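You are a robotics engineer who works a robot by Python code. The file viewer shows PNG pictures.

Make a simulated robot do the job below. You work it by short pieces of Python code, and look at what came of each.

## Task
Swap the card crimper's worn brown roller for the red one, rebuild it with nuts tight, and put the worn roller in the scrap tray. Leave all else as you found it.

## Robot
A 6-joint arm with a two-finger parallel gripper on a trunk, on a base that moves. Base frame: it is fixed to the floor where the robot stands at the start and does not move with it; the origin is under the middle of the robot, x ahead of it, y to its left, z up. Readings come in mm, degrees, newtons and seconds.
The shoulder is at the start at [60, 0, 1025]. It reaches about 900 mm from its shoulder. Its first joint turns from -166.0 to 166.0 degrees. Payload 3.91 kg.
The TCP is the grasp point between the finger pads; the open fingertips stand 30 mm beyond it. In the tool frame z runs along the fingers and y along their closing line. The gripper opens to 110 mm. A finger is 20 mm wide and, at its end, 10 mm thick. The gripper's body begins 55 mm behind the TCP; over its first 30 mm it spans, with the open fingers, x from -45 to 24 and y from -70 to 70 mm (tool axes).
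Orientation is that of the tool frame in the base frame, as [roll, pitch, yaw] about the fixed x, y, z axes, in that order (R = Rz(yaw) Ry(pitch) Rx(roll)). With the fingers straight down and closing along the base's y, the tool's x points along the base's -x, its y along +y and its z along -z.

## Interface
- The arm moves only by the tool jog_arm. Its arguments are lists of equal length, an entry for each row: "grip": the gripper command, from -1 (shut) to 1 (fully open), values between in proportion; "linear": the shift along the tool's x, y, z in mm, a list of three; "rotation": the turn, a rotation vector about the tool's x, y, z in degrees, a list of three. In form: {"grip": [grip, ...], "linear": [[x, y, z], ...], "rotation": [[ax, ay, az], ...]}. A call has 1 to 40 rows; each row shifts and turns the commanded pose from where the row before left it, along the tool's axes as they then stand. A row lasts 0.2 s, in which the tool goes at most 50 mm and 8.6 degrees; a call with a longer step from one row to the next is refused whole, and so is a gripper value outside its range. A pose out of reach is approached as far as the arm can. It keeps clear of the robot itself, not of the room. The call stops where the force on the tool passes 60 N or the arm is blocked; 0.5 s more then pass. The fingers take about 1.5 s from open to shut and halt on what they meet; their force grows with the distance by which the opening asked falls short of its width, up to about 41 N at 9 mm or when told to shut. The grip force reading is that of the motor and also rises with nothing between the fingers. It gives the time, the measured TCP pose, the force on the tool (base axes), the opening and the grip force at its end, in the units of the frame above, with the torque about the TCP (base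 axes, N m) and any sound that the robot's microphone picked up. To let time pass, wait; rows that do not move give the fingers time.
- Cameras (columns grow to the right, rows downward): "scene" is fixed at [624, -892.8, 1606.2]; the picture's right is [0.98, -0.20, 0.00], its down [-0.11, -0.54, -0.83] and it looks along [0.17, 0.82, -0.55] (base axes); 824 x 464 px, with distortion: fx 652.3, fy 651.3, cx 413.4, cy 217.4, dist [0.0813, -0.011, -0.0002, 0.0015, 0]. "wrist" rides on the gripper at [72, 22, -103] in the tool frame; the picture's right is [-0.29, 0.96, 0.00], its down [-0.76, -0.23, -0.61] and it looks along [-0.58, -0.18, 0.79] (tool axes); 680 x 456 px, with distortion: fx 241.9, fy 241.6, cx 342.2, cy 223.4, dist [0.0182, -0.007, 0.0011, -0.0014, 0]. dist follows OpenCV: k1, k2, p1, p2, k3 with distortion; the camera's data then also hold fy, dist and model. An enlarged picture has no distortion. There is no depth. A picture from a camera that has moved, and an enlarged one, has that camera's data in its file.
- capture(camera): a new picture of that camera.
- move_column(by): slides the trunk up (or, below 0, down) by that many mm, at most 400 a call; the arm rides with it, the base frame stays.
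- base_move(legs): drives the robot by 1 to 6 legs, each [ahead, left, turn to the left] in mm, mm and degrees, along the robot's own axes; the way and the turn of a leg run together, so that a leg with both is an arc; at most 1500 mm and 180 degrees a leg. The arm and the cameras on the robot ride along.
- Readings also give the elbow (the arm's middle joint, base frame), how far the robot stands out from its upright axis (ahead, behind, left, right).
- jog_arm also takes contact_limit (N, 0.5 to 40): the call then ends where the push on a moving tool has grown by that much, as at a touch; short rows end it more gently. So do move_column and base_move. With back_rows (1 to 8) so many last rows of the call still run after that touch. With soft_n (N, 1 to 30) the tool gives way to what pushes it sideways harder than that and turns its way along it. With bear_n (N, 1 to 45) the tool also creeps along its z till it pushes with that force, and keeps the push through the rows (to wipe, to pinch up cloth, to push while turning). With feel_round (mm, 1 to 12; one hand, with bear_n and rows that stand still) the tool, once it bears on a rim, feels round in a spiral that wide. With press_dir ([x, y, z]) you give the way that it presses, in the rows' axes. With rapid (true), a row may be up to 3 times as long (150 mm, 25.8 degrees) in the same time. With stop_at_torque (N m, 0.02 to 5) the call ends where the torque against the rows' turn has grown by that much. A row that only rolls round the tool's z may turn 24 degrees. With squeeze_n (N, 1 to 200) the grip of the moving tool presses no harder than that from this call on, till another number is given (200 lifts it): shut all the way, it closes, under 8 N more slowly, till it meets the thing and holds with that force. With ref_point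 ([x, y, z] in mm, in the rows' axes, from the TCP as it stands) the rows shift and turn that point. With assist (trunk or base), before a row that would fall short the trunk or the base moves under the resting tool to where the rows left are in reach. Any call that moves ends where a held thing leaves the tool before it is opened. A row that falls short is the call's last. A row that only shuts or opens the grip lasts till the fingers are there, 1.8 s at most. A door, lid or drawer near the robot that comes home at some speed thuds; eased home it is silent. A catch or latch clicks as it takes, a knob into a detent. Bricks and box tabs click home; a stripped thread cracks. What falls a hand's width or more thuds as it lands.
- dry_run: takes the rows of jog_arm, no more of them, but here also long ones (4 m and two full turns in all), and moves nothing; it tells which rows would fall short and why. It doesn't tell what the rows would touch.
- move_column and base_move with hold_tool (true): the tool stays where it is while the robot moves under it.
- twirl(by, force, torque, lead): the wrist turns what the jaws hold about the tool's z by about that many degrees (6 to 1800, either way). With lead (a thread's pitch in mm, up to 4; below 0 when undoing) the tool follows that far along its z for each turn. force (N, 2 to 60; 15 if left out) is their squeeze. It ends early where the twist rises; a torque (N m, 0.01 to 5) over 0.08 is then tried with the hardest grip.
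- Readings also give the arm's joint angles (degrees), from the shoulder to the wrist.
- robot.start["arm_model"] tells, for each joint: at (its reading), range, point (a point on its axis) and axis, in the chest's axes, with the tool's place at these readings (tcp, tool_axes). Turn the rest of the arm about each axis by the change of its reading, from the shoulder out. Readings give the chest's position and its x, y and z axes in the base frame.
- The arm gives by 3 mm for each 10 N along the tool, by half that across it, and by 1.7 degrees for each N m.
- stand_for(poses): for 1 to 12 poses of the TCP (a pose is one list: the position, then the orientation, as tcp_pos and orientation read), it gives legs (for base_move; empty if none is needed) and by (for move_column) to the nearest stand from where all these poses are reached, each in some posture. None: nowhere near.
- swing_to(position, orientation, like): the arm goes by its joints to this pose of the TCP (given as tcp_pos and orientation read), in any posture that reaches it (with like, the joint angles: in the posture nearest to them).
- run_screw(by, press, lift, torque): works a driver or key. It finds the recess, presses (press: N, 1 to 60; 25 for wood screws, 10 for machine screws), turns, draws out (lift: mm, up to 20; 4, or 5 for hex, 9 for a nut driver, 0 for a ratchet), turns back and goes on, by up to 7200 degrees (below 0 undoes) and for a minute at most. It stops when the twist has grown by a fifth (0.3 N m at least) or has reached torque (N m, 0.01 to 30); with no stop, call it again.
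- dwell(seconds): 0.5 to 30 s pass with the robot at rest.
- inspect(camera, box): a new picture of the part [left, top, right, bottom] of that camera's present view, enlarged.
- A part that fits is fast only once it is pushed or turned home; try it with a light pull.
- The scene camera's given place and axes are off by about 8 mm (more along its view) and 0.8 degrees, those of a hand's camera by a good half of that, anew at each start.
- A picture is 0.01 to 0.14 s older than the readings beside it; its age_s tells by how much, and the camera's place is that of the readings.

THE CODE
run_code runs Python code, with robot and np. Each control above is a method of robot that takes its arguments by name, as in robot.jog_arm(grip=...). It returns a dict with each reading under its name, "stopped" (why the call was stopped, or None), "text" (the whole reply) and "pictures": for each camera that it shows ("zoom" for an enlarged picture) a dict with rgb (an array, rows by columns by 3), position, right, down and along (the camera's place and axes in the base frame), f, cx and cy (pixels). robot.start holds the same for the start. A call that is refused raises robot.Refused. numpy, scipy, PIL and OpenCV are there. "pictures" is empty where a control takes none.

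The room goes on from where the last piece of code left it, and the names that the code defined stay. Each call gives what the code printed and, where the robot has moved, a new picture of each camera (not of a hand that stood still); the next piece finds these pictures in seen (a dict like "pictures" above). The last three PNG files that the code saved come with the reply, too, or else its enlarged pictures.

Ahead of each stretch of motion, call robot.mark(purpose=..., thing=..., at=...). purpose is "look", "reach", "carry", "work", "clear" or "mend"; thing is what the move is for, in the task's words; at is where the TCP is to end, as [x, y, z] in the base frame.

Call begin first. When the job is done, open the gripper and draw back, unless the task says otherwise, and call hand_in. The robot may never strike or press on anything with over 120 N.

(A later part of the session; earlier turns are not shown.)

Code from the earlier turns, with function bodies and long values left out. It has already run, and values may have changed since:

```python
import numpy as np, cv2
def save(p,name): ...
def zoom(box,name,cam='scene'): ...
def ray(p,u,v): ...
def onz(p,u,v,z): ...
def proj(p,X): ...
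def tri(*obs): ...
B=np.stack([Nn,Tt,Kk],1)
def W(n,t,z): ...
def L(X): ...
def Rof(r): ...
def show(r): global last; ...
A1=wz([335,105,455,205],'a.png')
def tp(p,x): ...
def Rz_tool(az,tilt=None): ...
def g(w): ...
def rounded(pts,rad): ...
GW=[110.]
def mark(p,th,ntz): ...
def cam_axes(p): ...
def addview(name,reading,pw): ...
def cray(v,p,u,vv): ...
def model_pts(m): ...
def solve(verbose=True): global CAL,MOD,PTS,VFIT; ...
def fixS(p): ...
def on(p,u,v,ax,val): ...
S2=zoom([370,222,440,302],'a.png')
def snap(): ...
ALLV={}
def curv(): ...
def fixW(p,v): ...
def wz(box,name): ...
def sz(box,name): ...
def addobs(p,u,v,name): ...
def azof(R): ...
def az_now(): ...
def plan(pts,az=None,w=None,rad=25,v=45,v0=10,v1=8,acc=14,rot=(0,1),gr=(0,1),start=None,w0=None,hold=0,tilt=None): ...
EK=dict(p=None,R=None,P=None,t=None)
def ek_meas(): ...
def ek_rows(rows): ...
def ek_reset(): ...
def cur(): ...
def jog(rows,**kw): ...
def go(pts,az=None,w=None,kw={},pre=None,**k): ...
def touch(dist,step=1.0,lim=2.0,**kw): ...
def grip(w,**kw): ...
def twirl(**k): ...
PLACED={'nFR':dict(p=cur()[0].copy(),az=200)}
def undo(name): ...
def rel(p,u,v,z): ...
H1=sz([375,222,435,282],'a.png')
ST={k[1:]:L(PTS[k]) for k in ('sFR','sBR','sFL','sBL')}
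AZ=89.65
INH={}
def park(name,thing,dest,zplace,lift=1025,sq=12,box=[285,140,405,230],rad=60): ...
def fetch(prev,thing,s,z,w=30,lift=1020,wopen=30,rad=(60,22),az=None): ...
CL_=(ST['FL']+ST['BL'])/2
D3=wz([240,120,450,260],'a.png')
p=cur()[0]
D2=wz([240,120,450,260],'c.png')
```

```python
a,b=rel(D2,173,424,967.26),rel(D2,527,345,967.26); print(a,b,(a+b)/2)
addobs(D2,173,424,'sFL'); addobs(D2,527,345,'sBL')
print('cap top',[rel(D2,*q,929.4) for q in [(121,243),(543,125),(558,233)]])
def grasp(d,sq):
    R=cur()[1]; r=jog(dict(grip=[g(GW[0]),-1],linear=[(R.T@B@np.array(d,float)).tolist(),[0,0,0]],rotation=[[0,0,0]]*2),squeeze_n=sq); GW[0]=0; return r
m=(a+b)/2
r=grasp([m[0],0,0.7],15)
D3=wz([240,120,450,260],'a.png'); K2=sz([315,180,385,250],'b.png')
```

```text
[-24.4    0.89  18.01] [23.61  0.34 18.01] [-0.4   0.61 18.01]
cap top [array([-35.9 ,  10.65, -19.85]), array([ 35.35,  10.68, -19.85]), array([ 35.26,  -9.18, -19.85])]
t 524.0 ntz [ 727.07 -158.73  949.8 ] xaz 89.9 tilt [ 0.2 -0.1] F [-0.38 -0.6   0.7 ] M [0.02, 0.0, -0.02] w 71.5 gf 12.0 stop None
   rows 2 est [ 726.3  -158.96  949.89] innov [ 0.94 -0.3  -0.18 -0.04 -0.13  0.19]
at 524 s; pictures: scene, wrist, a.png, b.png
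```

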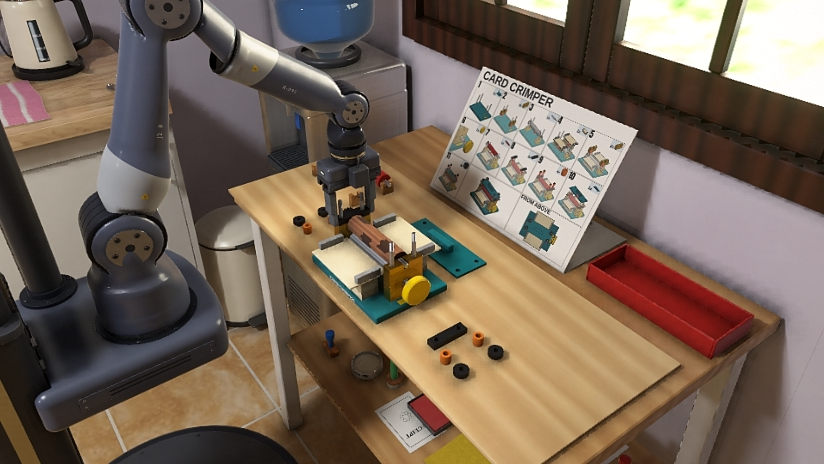

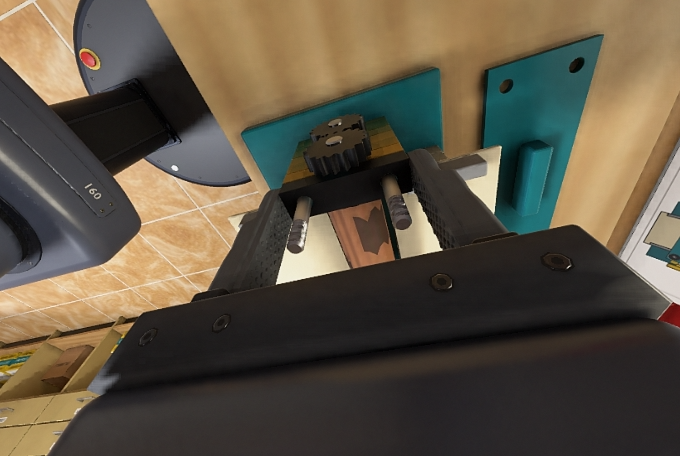

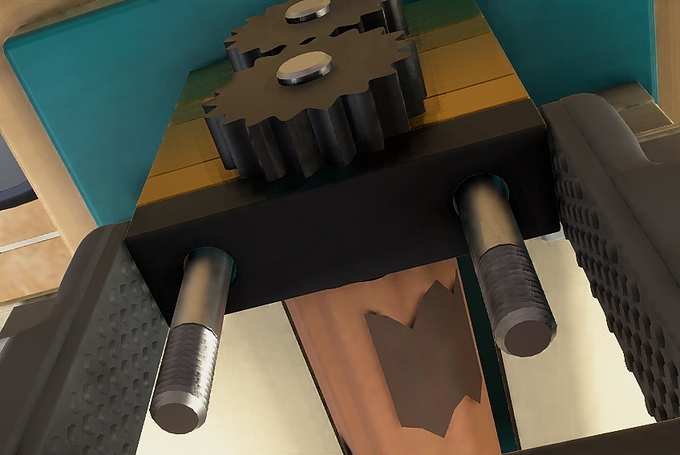

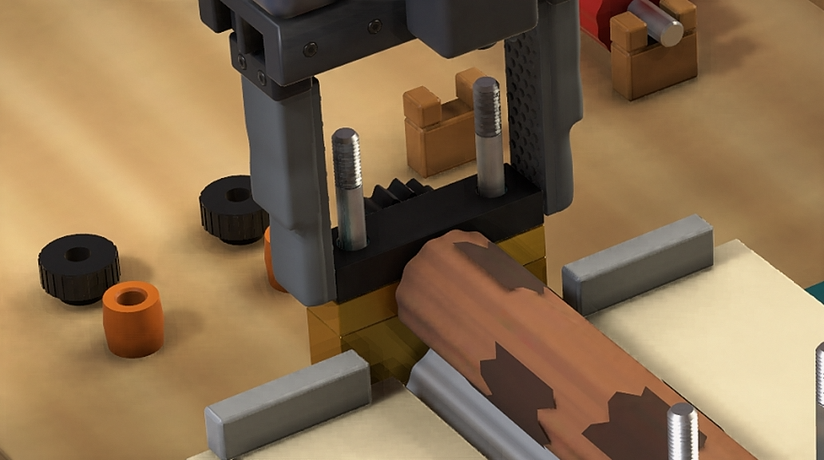

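```python
p=cur()[0]; INH['cL']=dict(p=p.copy(),R=cur()[1].copy(),pic=D3)
mark('carry','left cap',(722,-68,861.2))
r=go([(p[0],p[1],1028),(722,-68,1028),(722,-68,861.2)],rad=[22,45],v0=4,v1=3,acc=8)
PLACED['cL']=dict(p=cur()[0].copy(),R=cur()[1].copy(),az=az_now(),pic=wz([240,120,450,260],'a.png'))
K2=sz([325,185,435,285],'b.png'); K3=sz([305,135,405,200],'c.png')
```

```text
t 527.1 ntz [721.39 -67.65 860.6 ] xaz 89.9 tilt [ 0.2 -0.1] F [ 0.16 -0.62 -0.1 ] M [0.0, 0.0, 0.0] w 71.5 gf 12.3 stop None
   rows 13 est [721.97 -68.05 861.25] innov [-0.05 -0.09  0.13 -0.04 -0.11  0.14]
at 527 s; pictures: scene, wrist, a.png, b.png, c.png
```

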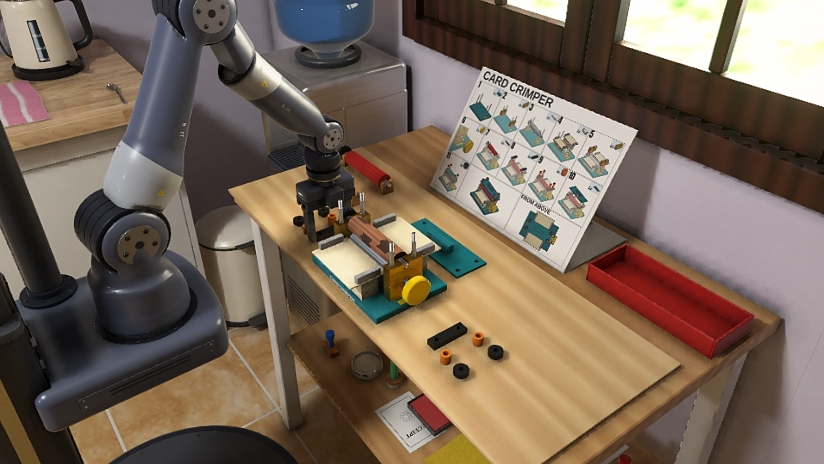

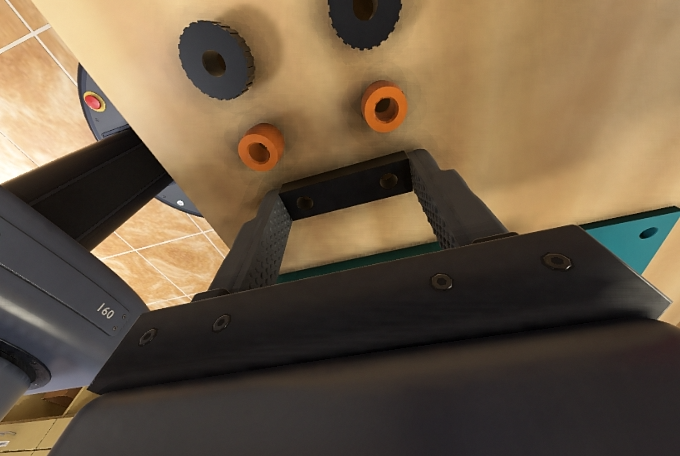

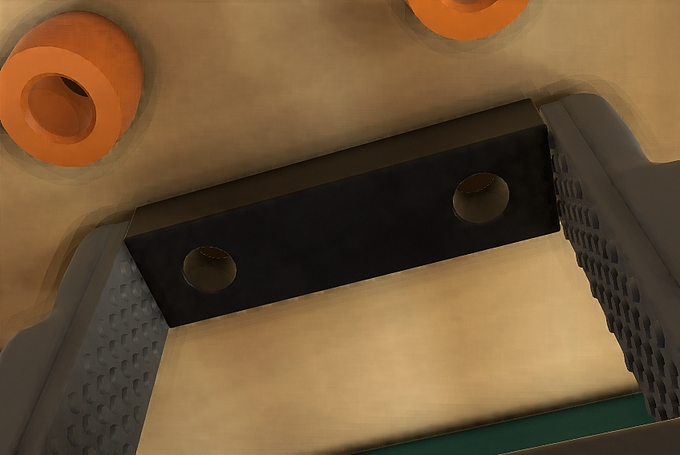

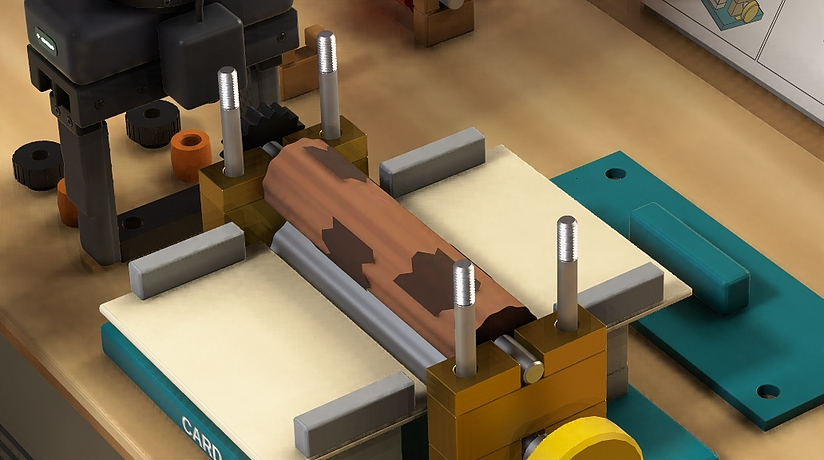

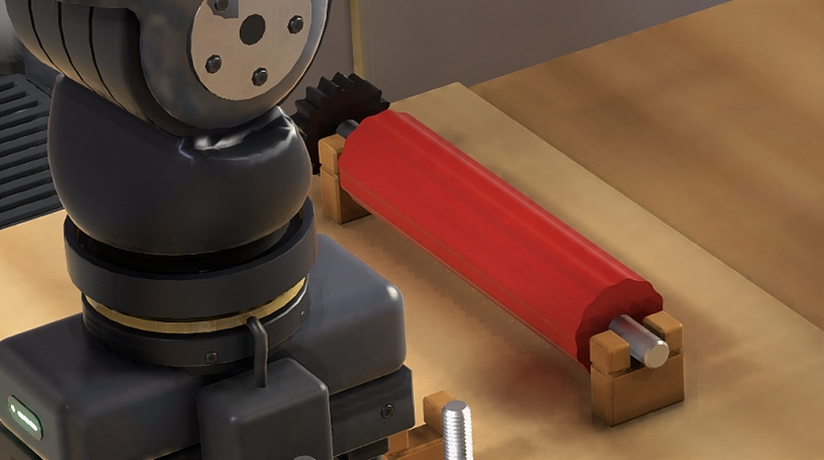

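```python
solve(False); print(MOD,CAL['ct']); ST={k[1:]:L(PTS[k]) for k in ('sFR','sBR','sFL','sBL')}; print(ST)
k2=fixS(K2['raw'])
X,e=tri((fixW(A1,'A'),381,436),(fixS(S2),619,152)); print('rear table corner',L(X),e)
print('axle end',on(k2,535,372,0,724.8), on(fixS(H1['raw']),426,337,0,724.8))
CC=sum(ST.values())/4; print(CC)
r=fetch('left cap','worn brown roller',CC+[0.2,4,0],934,w=50,wopen=84,lift=1022,rad=(35,22))
D2=wz([225,0,445,270],'a.png'); K4=sz([325,185,435,285],'b.png')
```

```text
[ 725.52 -243.27   -0.33   24.04   84.86  966.94   37.83   99.48  952.61] [ 66.05  17.42 -95.86]
{'FR': array([ 700.99, -327.99,  966.94]), 'BR': array([ 749.07, -328.26,  966.94]), 'FL': array([ 701.97, -158.27,  966.94]), 'BL': array([ 750.05, -158.55,  966.94])}
rear table corner [ 824.85 -312.01  890.87] [0.3, 0.3]
axle end [ 724.8  -340.33  912.96] [ 724.8  -340.34  912.78]
[ 725.52 -243.27  966.94]
t 527.6 ntz [721.2  -67.57 860.7 ] xaz 89.9 tilt [ 0.1 -0.1] F [ 1.35 -1.38 -0.8 ] M [0.02, -0.01, 0.01] w 83.7 gf 0.1 stop None
   rows 1 est [721.89 -68.03 861.31] innov [-0.24  0.08  0.2  -0.07 -0.02  0.1 ]
t 530.5 ntz [ 724.9  -238.79  932.5 ] xaz 89.5 tilt [0.  0.2] F [-0.81  0.15 -0.2 ] M [0.01, -0.0, 0.02] w 56.7 gf 0.0 stop None
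   rows 12 est [ 725.3  -239.33  933.35] innov [-0.73 -0.11 -1.16 -0.    0.16 -0.13]
at 531 s; pictures: scene, wrist, a.png, b.png
```

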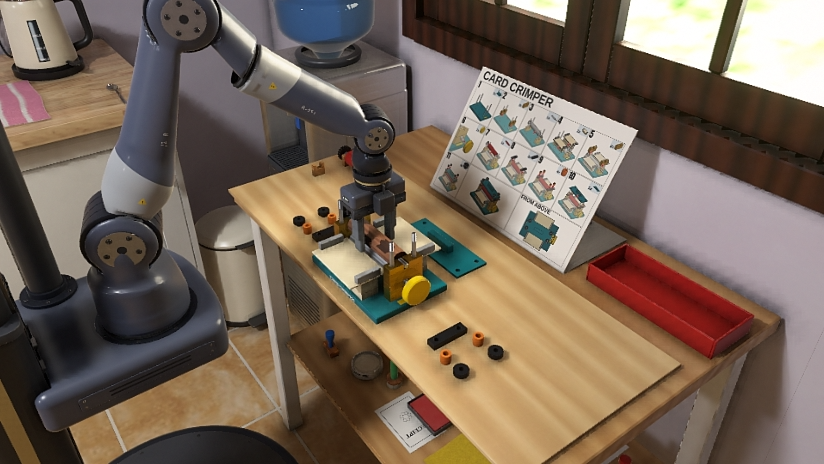

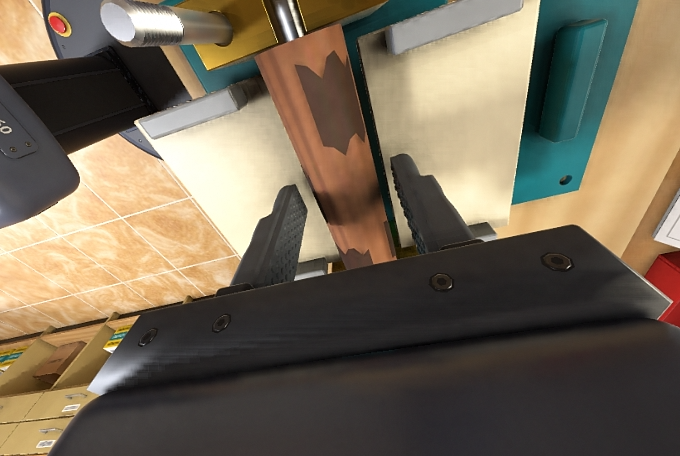

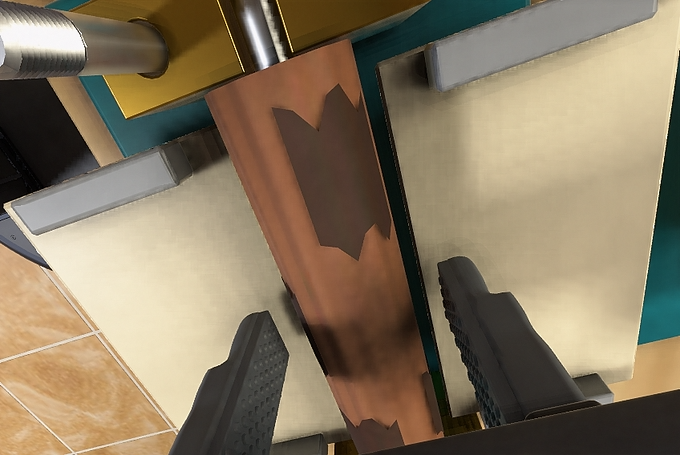

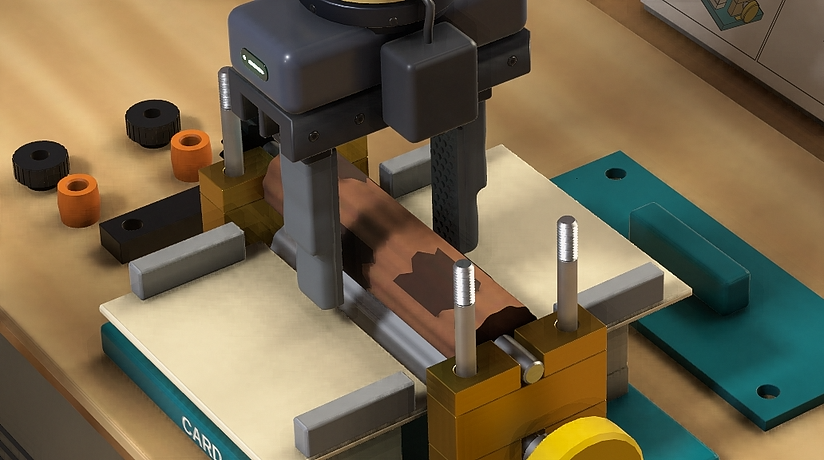

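```python
mark('reach','worn brown roller',cur()[0])
r=grasp([0,0,0],35)
INH['brown']=dict(p=cur()[0].copy(),R=cur()[1].copy())
BR1=wz([235,0,365,87],'a.png'); BR2=wz([225,0,445,270],'b.png'); BR3=sz([385,232,430,277],'c.png')
```

```text
t 531.7 ntz [ 725.17 -238.69  933.  ] xaz 89.6 tilt [0.  0.1] F [ 0.5  -0.12  2.  ] M [0.0, -0.04, 0.0] w 34.6 gf 32.0 stop None
   rows 2 est [ 725.29 -239.32  933.36] innov [-0.07  0.02  0.03 -0.07  0.07  0.03]
at 532 s; pictures: scene, wrist, a.png, b.png, c.png
```

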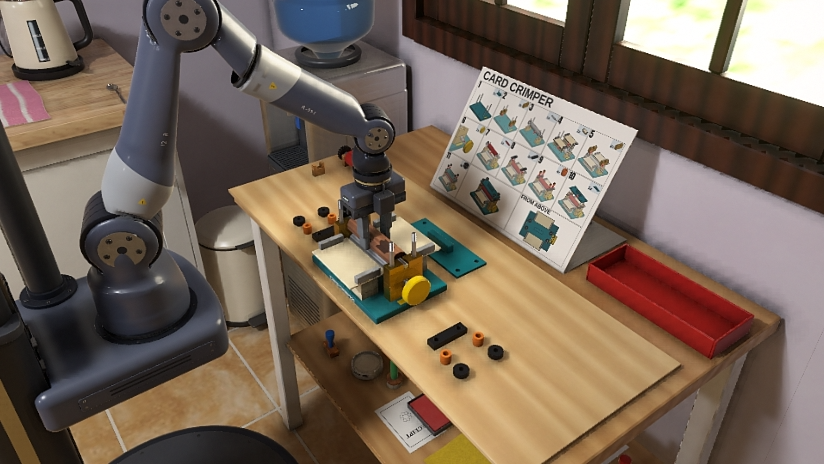

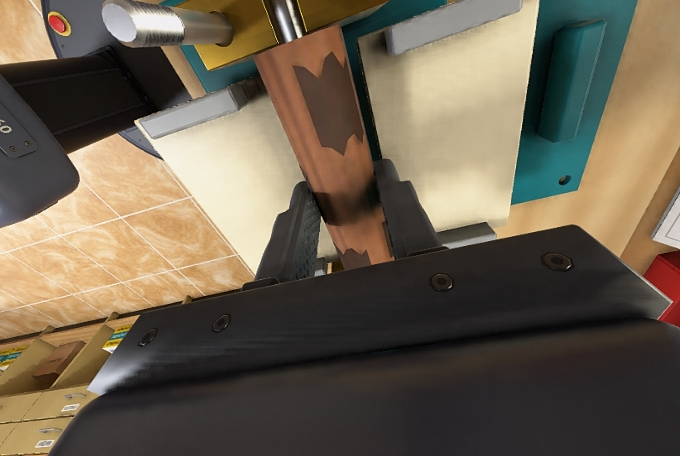

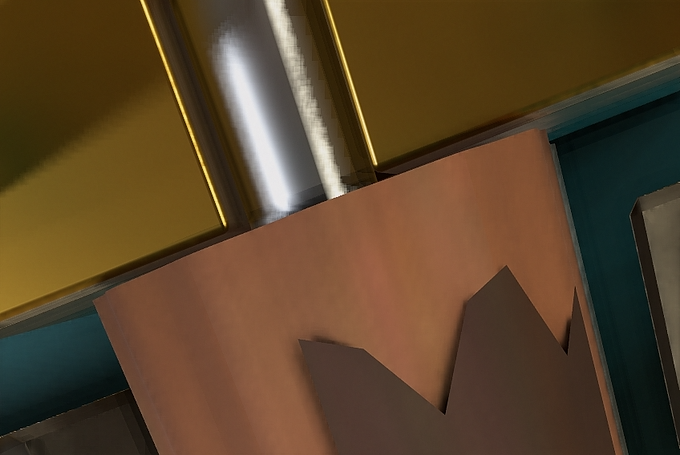

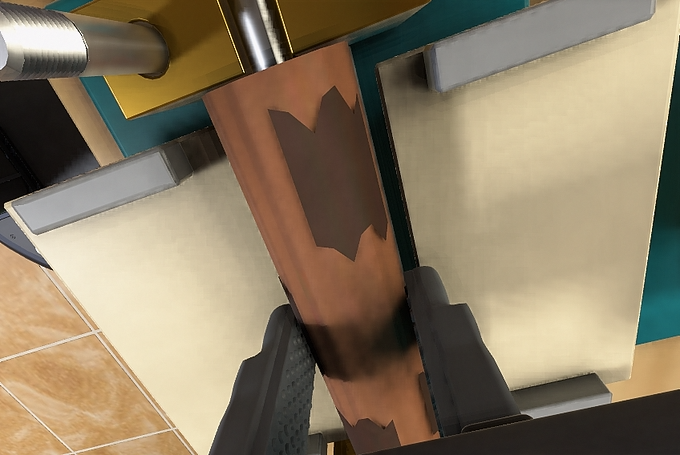

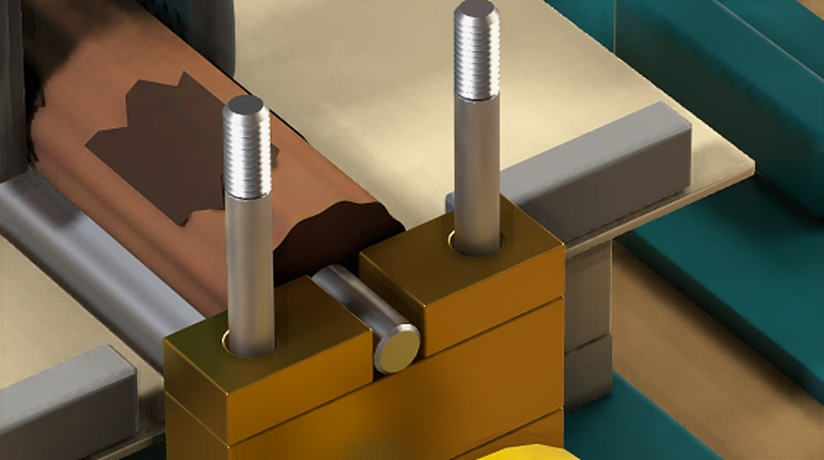

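```python
p=cur()[0]; print('roller end',rel(BR1,94,300,913),rel(BR1,545,129,913),'slot',rel(BR1,226,226,918.3),rel(BR1,375,166,918.3))
mark('carry','worn brown roller',(832,90.4,877))
r=go([(p[0],p[1],1045),(832,90.4,1030),(832,90.4,895)],AZ,rad=[22,80],v0=5,v1=6,acc=10,rot=(.25,.9))
M1=wz([235,0,365,87],'a.png'); M2=sz([305,135,405,215],'b.png')
```

```text
roller end [-17.41  70.18 -20.36] [ 18.13  69.69 -20.36] slot [ -4.79  71.08 -15.06] [  6.42  71.07 -15.06]
t 536.2 ntz [832.2   91.92 896.8 ] xaz 89.5 tilt [0.  0.2] F [-0.02 -0.76 -3.2 ] M [0.03, -0.03, -0.04] w 34.6 gf 32.2 stop None
   rows 17 est [832.48  91.29 896.17] innov [ 0.61  1.18  1.51  0.05  0.11 -0.13]
at 536 s; pictures: scene, wrist, a.png, b.png
```

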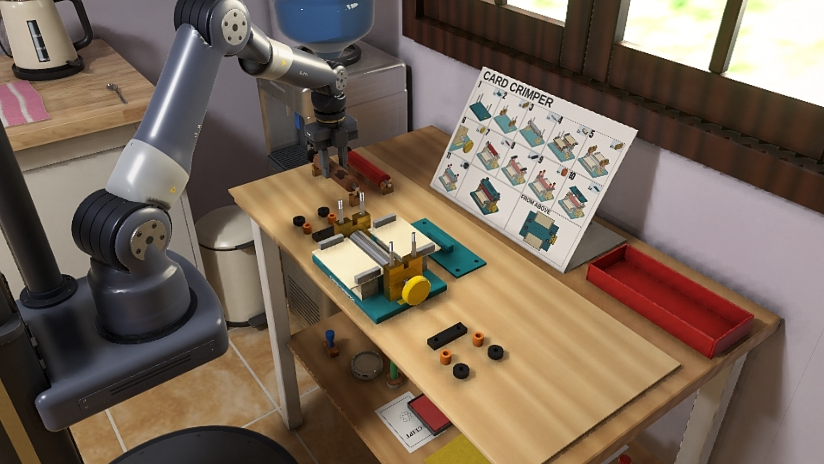

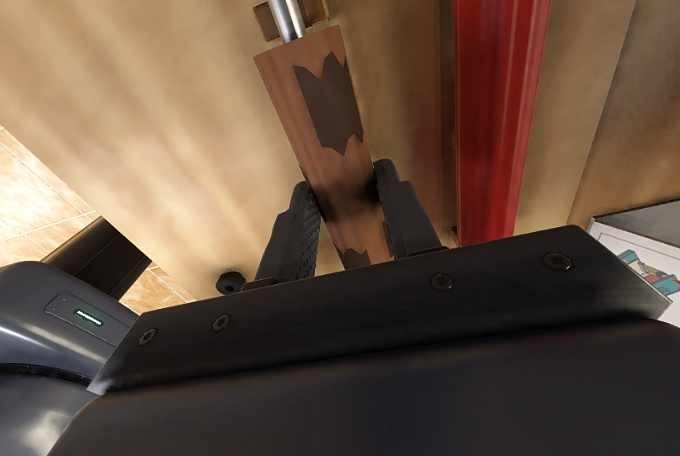

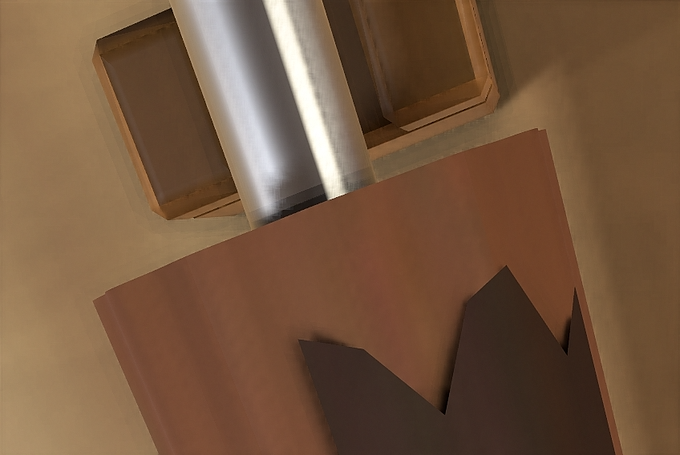

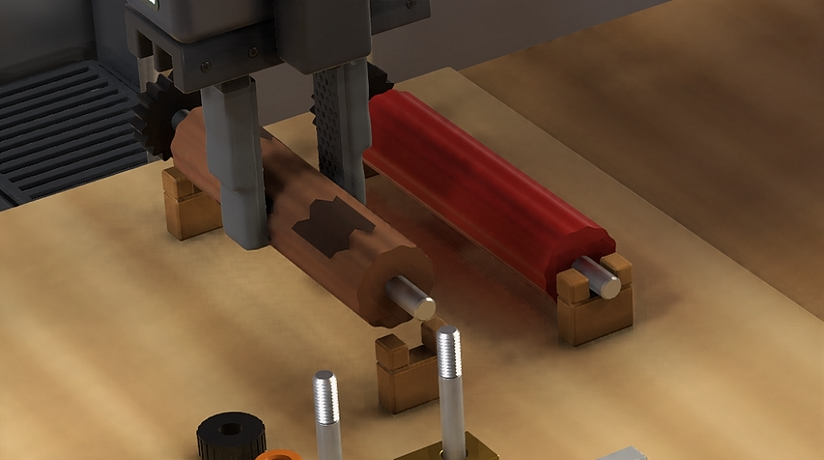

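```python
print('red near rest top',on(M2,574,303,1,-3.8), on(M2,574,346,1,-3.8),on(M2,633,324,1,-3.8), 'axle',on(M2,611,288,2,856.3),on(M2,611,288,0,916))
print('far rest',[rel(M1,*q,860) for q in [(93,53),(157,213),(492,88),(393,122)]])
print('axle',[rel(M1,*q,875.7) for q in [(250,228),(375,180),(171,0),(322,0)]])
print('near rest',on(M2,392,414,2,829.7), on(M2,392,362,1,-3.5),'brown axle end',on(M2,426,309,2,875.7))
print(cur()[0])
```

```text
red near rest top [902.52  -3.8  849.39] [901.81  -3.8  829.62] [930.71  -3.8  829.45] axle [914.43 -12.76 856.3 ] [916.   -10.44 854.66]
far rest [array([-14.06,  85.09, -36.17]), array([-14.07,  74.62, -36.17]), array([ 15.06,  73.87, -36.17]), array([  6.8 ,  74.26, -36.17])]
axle [array([ -4.14,  70.75, -20.47]), array([  5.7 ,  70.62, -20.47]), array([ -3.82,  83.63, -20.47]), array([  5.93,  80.61, -20.47])]
near rest [816.29  -3.31 829.7 ] [817.72  -3.5  853.04] brown axle end [830.2  -10.48 875.7 ]
[832.48  91.29 896.17]
at 536 s; pictures: none, as the robot has not moved
```

```python
p=cur()[0]
mark('carry','worn brown roller',(p[0],p[1],875))
r=go([(p[0],p[1],879)],v=8,v0=5,v1=4)
r=touch(10,step=1.0,lim=2)
M1=wz([235,0,365,87],'a.png'); M2=sz([305,135,405,215],'b.png')
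```

```text
t 537.4 ntz [833.35  91.3  880.2 ] xaz 89.5 tilt [0.1 0.2] F [-0.61  0.83 -3.2 ] M [0.0, 0.0, 0.0] w 34.6 gf 31.8 stop None
   rows 4 est [832.76  91.2  879.65] innov [ 0.61 -0.2   1.45  0.03  0.01 -0.12]
t 539.1 ntz [833.77  91.98 876.6 ] xaz 89.5 tilt [0.  0.2] F [-0.71 -0.12 -3.  ] M [0.0, 0.01, -0.02] w 34.6 gf 31.9 stop stopped in row 6: the force on the tool changed by as much as was asked; the commanded pose now lies on the row's line, as far along as the tool got
   rows 10 est [832.99  91.29 876.75] innov [0.71 0.29 7.1  0.02 0.   0.04]
at 539 s; pictures: scene, wrist, a.png, b.png
```

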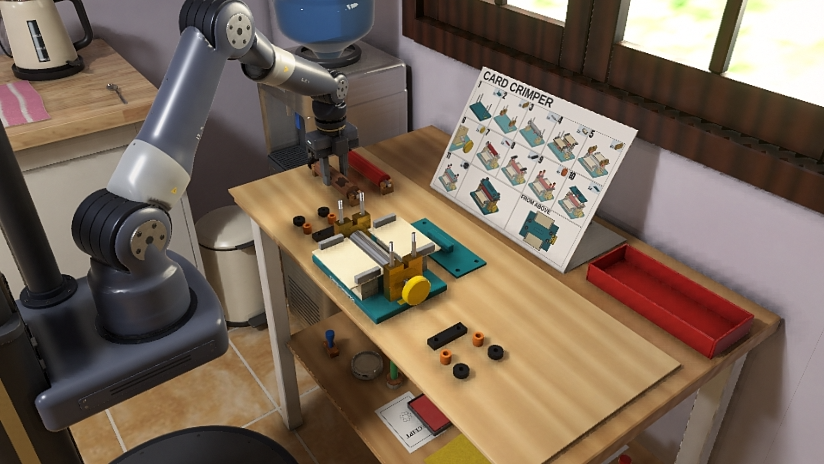

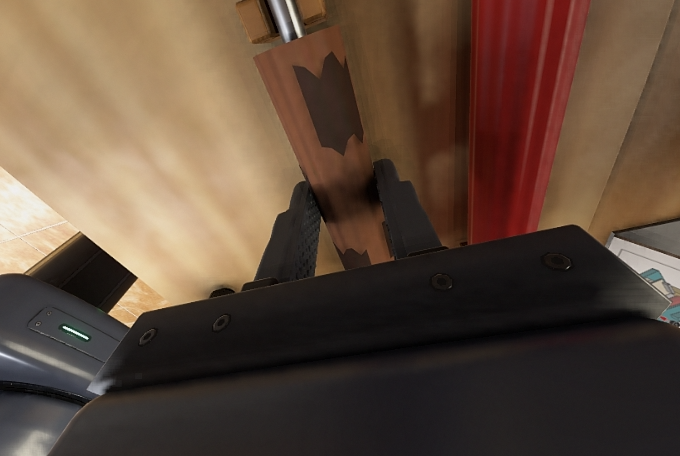

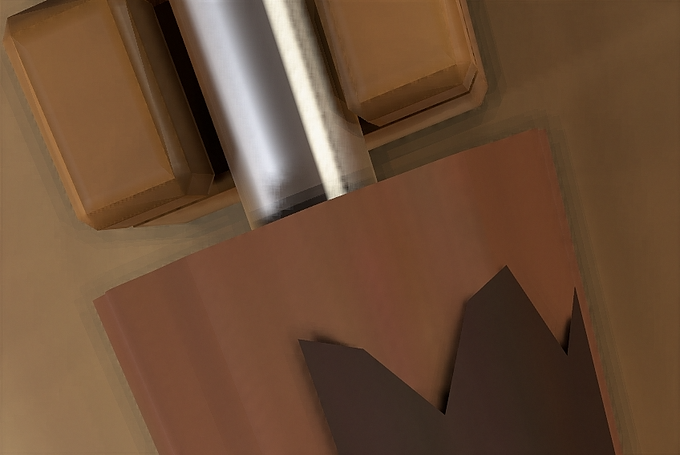

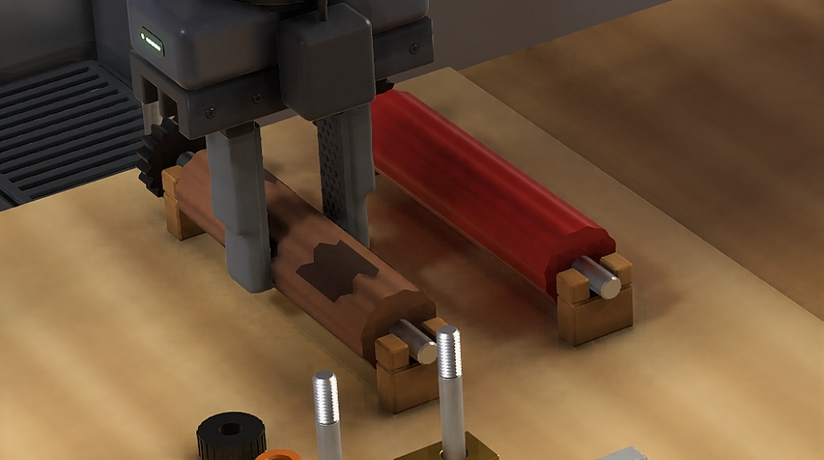

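```python
PLACED['brown']=dict(p=cur()[0].copy(),R=cur()[1].copy(),az=az_now())
r=fetch('worn brown roller','red roller',(917.2,91.0),876.2,w=50,wopen=50,lift=935,rad=(28,28))
M3=wz([235,0,365,87],'a.png'); M4=sz([305,135,405,215],'b.png'); M5=wz([225,0,445,270],'c.png')
```

```text
t 539.9 ntz [833.19  91.92 876.9 ] xaz 89.5 tilt [0.  0.1] F [-1.01  0.68  0.2 ] M [-0.0, 0.01, -0.04] w 50.7 gf 0.0 stop None
   rows 1 est [832.97  91.32 876.92] innov [-0.09  0.1   0.35 -0.07 -0.01  0.03]
t 541.9 ntz [917.31  91.2  875.7 ] xaz 89.5 tilt [-0.1  0.1] F [ 0.34 -0.7  -0.5 ] M [-0.01, 0.0, -0.03] w 50.7 gf 0.0 stop None
   rows 8 est [917.25  90.78 875.71] innov [ 0.17 -0.58 -1.1  -0.1   0.13 -0.15]
at 542 s; pictures: scene, wrist, a.png, b.png, c.png
```

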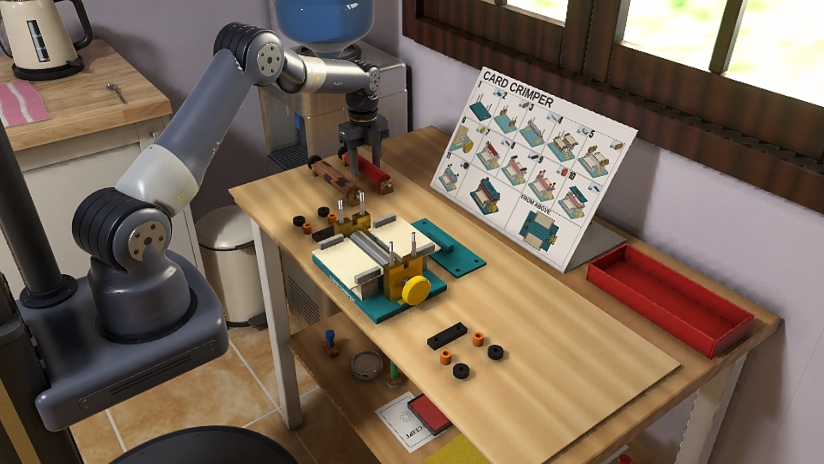

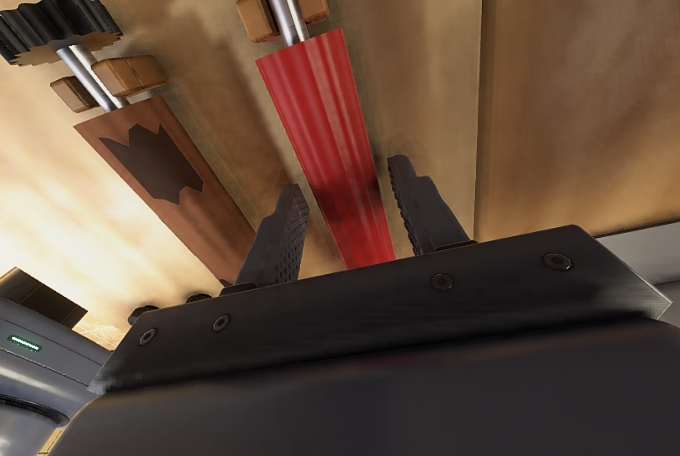

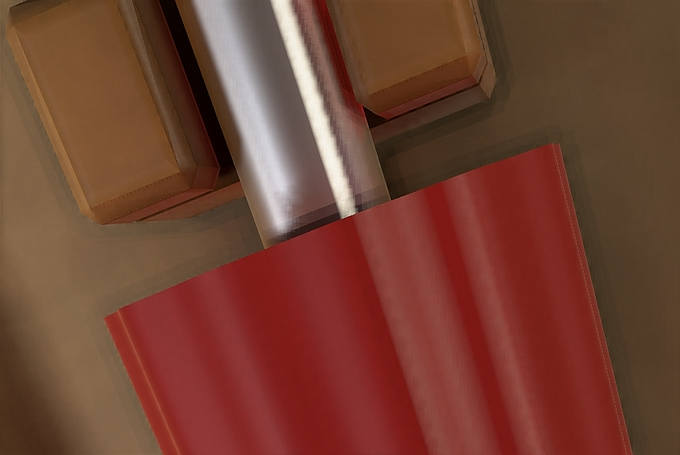

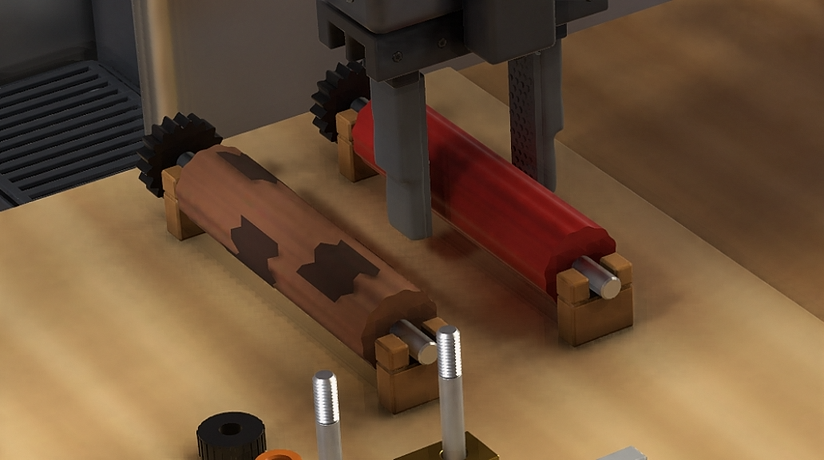

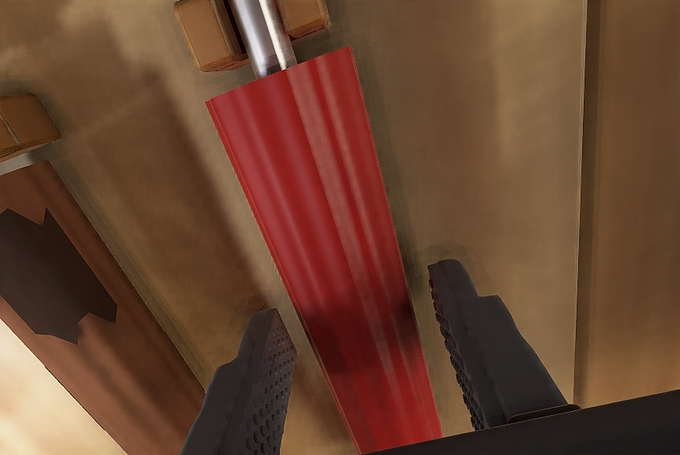

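```python
mark('reach','red roller',cur()[0])
r=grasp([0.3,0,0],35)
M3=wz([235,0,365,87],'a.png'); M4=sz([305,135,405,215],'b.png'); M5=wz([225,0,445,270],'c.png')
```

```text
t 543.1 ntz [917.05  90.88 875.7 ] xaz 89.6 tilt [0.  0.3] F [-0.85  0.06  0.6 ] M [0.03, 0.05, -0.02] w 34.3 gf 31.9 stop None
   rows 2 est [917.55  90.74 875.73] innov [-0.01 -0.16  0.08  0.26  0.12 -0.05]
at 543 s; pictures: scene, wrist, a.png, b.png, c.png
```

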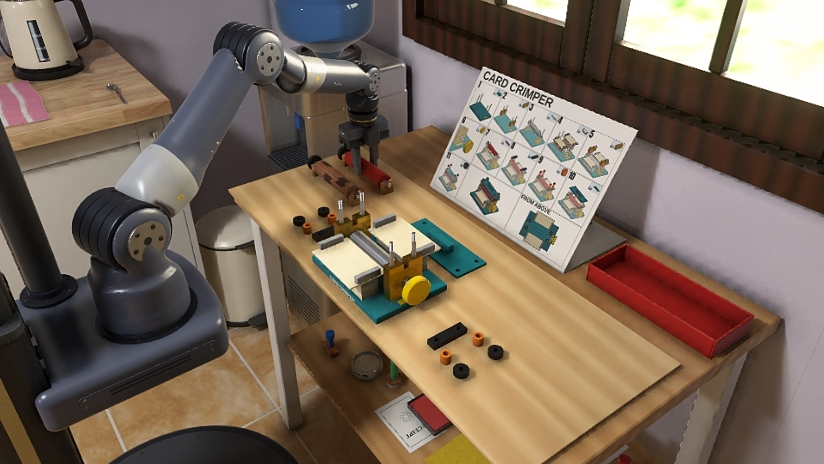

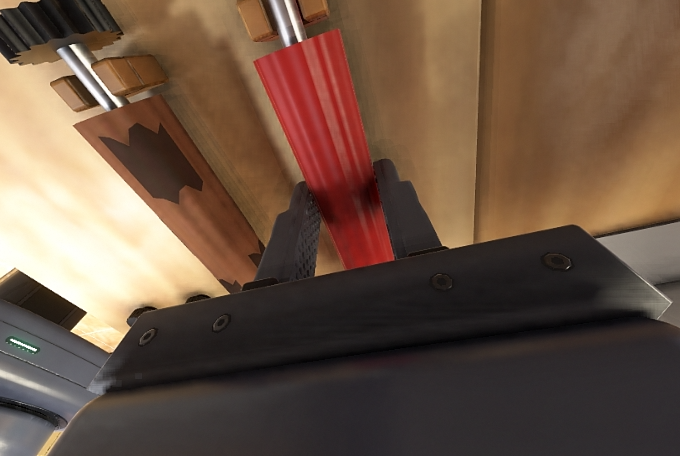

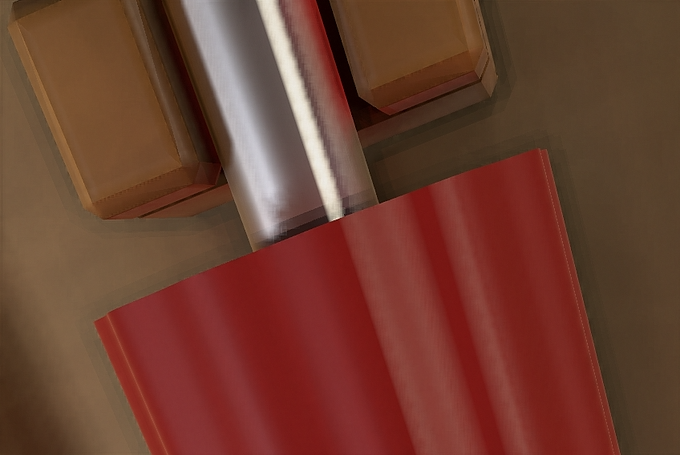

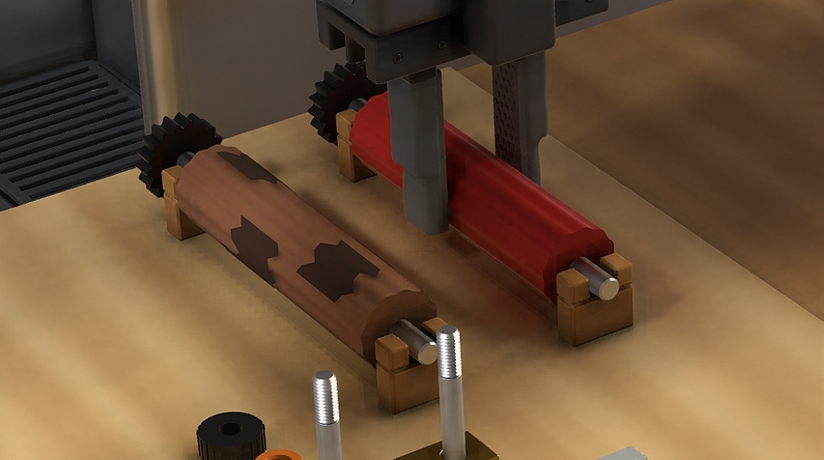

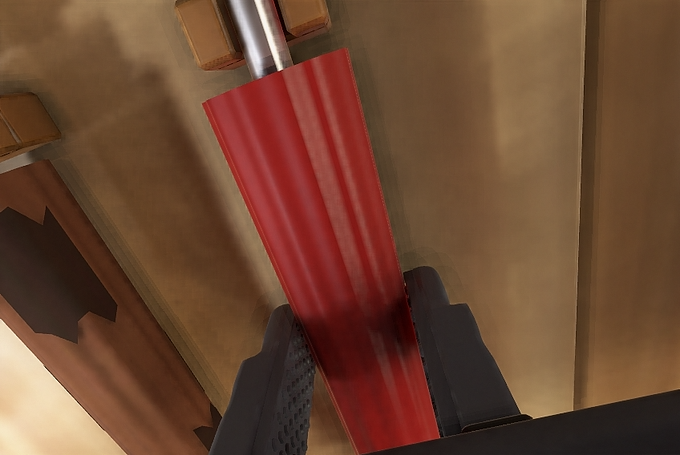

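```python
p=cur()[0]; ra,rb=rel(M3,95,322,856.0),rel(M3,548,149,856.0); print('red end',ra,rb)
tgt=INH['brown']['p']+np.array([0.2,69.93-(ra[1]+rb[1])/2,0]); print(tgt)
mark('carry','red roller',(tgt[0],tgt[1],933))
r=go([(p[0],p[1],1010),(tgt[0],tgt[1],1050),(tgt[0],tgt[1],963)],89.6,rad=[90,35],v0=5,v1=6,acc=10,rot=(.1,.9))
M6=wz([235,0,365,87],'a.png'); M7=sz([385,222,435,277],'b.png'); M8=wz([95,0,405,130],'c.png')
```

```text
red end [-17.83  69.04 -19.73] [ 18.11  68.65 -19.73]
[ 725.49 -238.24  933.36]
t 547.1 ntz [ 724.69 -239.24  961.2 ] xaz 89.6 tilt [0.1 0.3] F [-0.66 -0.25 -3.  ] M [-0.01, -0.02, 0.0] w 34.3 gf 31.2 stop None
   rows 17 est [ 724.97 -239.4   962.16] innov [-0.65 -1.46 -1.02  0.25  0.04 -0.03]
at 547 s; pictures: scene, wrist, a.png, b.png, c.png
```

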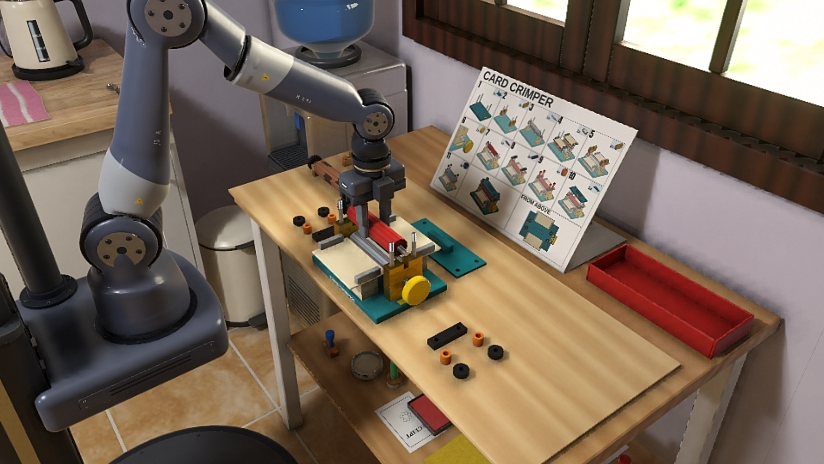

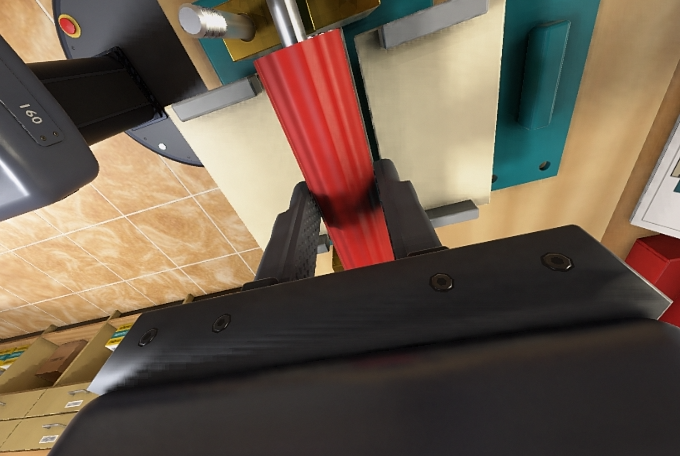

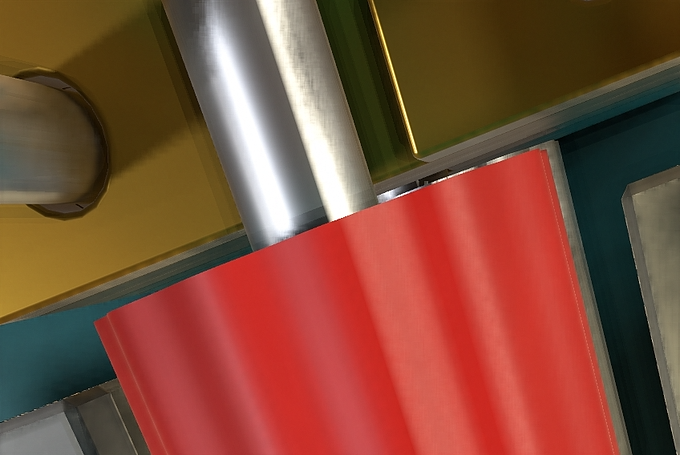

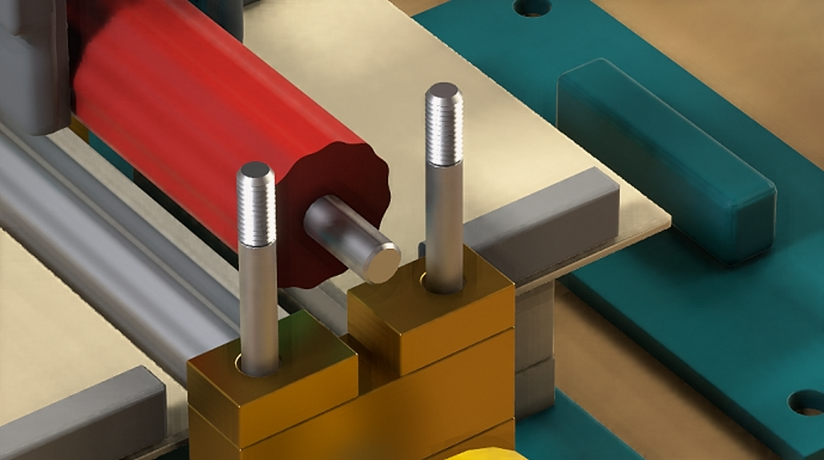

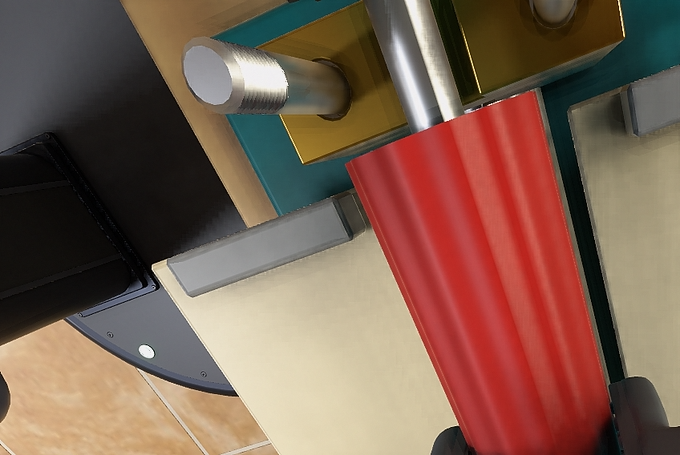

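```python
z=cur()[0][2]
print('slot now',rel(M6,415,158,918.3),' brown: 6.42 71.07; roller end now',rel(M6,95,322,z-19.7),rel(M6,548,149,z-19.7))
print('block edge now',rel(M6,0,323,918.3),rel(M6,680,56,918.3),'then',on(BR1,0,327,2,918.3)-L(ALLV[BR1['view']]['p']),on(BR1,680,56,2,918.3)-L(ALLV[BR1['view']]['p']))
print('stud',rel(M8,207,75,966.94), 'stud est', ST['FL']-cur()[0])
print('axle end now',on(M7,384,265,2,z-19.7),on(M7,384,265,1,-340.8),' brown',on(BR3,400,352,2,912.9))
print('slot R',on(M7,358,354,2,918.3),on(M7,401,335,2,918.3))
```

```text
slot now [  7.1   72.09 -43.86]  brown: 6.42 71.07; roller end now [-17.76  69.02 -19.7 ] [ 18.15  68.63 -19.7 ]
block edge now [-33.53  72.26 -43.86] [ 30.5   71.79 -43.86] then [-23.17  70.56 -15.08] [ 27.72  70.45 -15.08]
stud [-22.65  82.31   4.78] stud est [-23.    81.13   4.78]
axle end now [ 722.46 -343.6   942.46] [ 724.46 -340.8   939.92]  brown [ 723.2  -341.13  912.9 ]
slot R [ 718.77 -339.01  918.3 ] [ 729.83 -339.12  918.3 ]
at 547 s; pictures: none, as the robot has not moved
```

```python
def lower(d,dist,step=2.0,lim=3.0,slow=4,**kw):
    """shift by d in the first row (still in free air), then go down with a contact limit"""
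    R=cur()[1]; dn=R.T@np.array([0,0,-1.]); steps=[]; left=dist
    while left>1e-6:
        s=min(left,step if left>slow+2 else 1.0); steps.append(s); left-=s
    lin=[(dn*s).tolist() for s in steps]
    lin[0]=(np.array(lin[0])*0.5+R.T@B@np.array([d[0],d[1],0.])).tolist()
    r=robot.jog_arm(grip=[g(GW[0])]*len(lin),linear=lin,rotation=[[0,0,0]]*len(lin),contact_limit=lim,**kw)
    ek_rows(dict(linear=lin,rotation=[[0,0,0]]*len(lin)))
    if r['stopped']: EK['P'][2,2]+=1e4; EK['P'][0,0]+=.1; EK['P'][1,1]+=.1
    show(r); print('   est',cur()[0]); return r
p=cur()[0]; mark('carry','red roller',(p[0]+1,p[1]+2.2,932.7))
r=lower((1.0,2.2),34,step=2.0,lim=3,slow=8); print(r['text'][-400:])
M6=wz([235,0,365,87],'a.png'); M7=sz([385,232,430,277],'b.png'); M8=sz([325,185,385,245],'c.png')
```

```text
t 548.9 ntz [ 726.22 -237.08  954.7 ] xaz 89.6 tilt [0.1 0.3] F [ 0.89 -1.17 -2.4 ] M [-0.06, -0.05, -0.02] w 34.3 gf 31.5 stop stopped in row 6: the force on the tool changed by as much as was asked; the commanded pose now lies on the row's line, as far along as the tool got
   est [ 726.28 -237.32  954.61]
runk travel left (down, up): [-465.0, 125.0]
robot x, y, heading: [298.7, 16.8, 24.3]
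stands out: [506.0, 296.0, 296.0, 296.0]
chest position: [297.6, 13.5, 1024.8]
chest axes: [[0.9114, 0.4114, -0.0007], [-0.4114, 0.9114, 0.0], [0.0007, 0.0003, 1.0]]
stopped in row 6: the force on the tool changed by as much as was asked; the commanded pose now lies on the row's line, as far along as the tool got
at 549 s; pictures: scene, wrist, a.png, b.png, c.png
```

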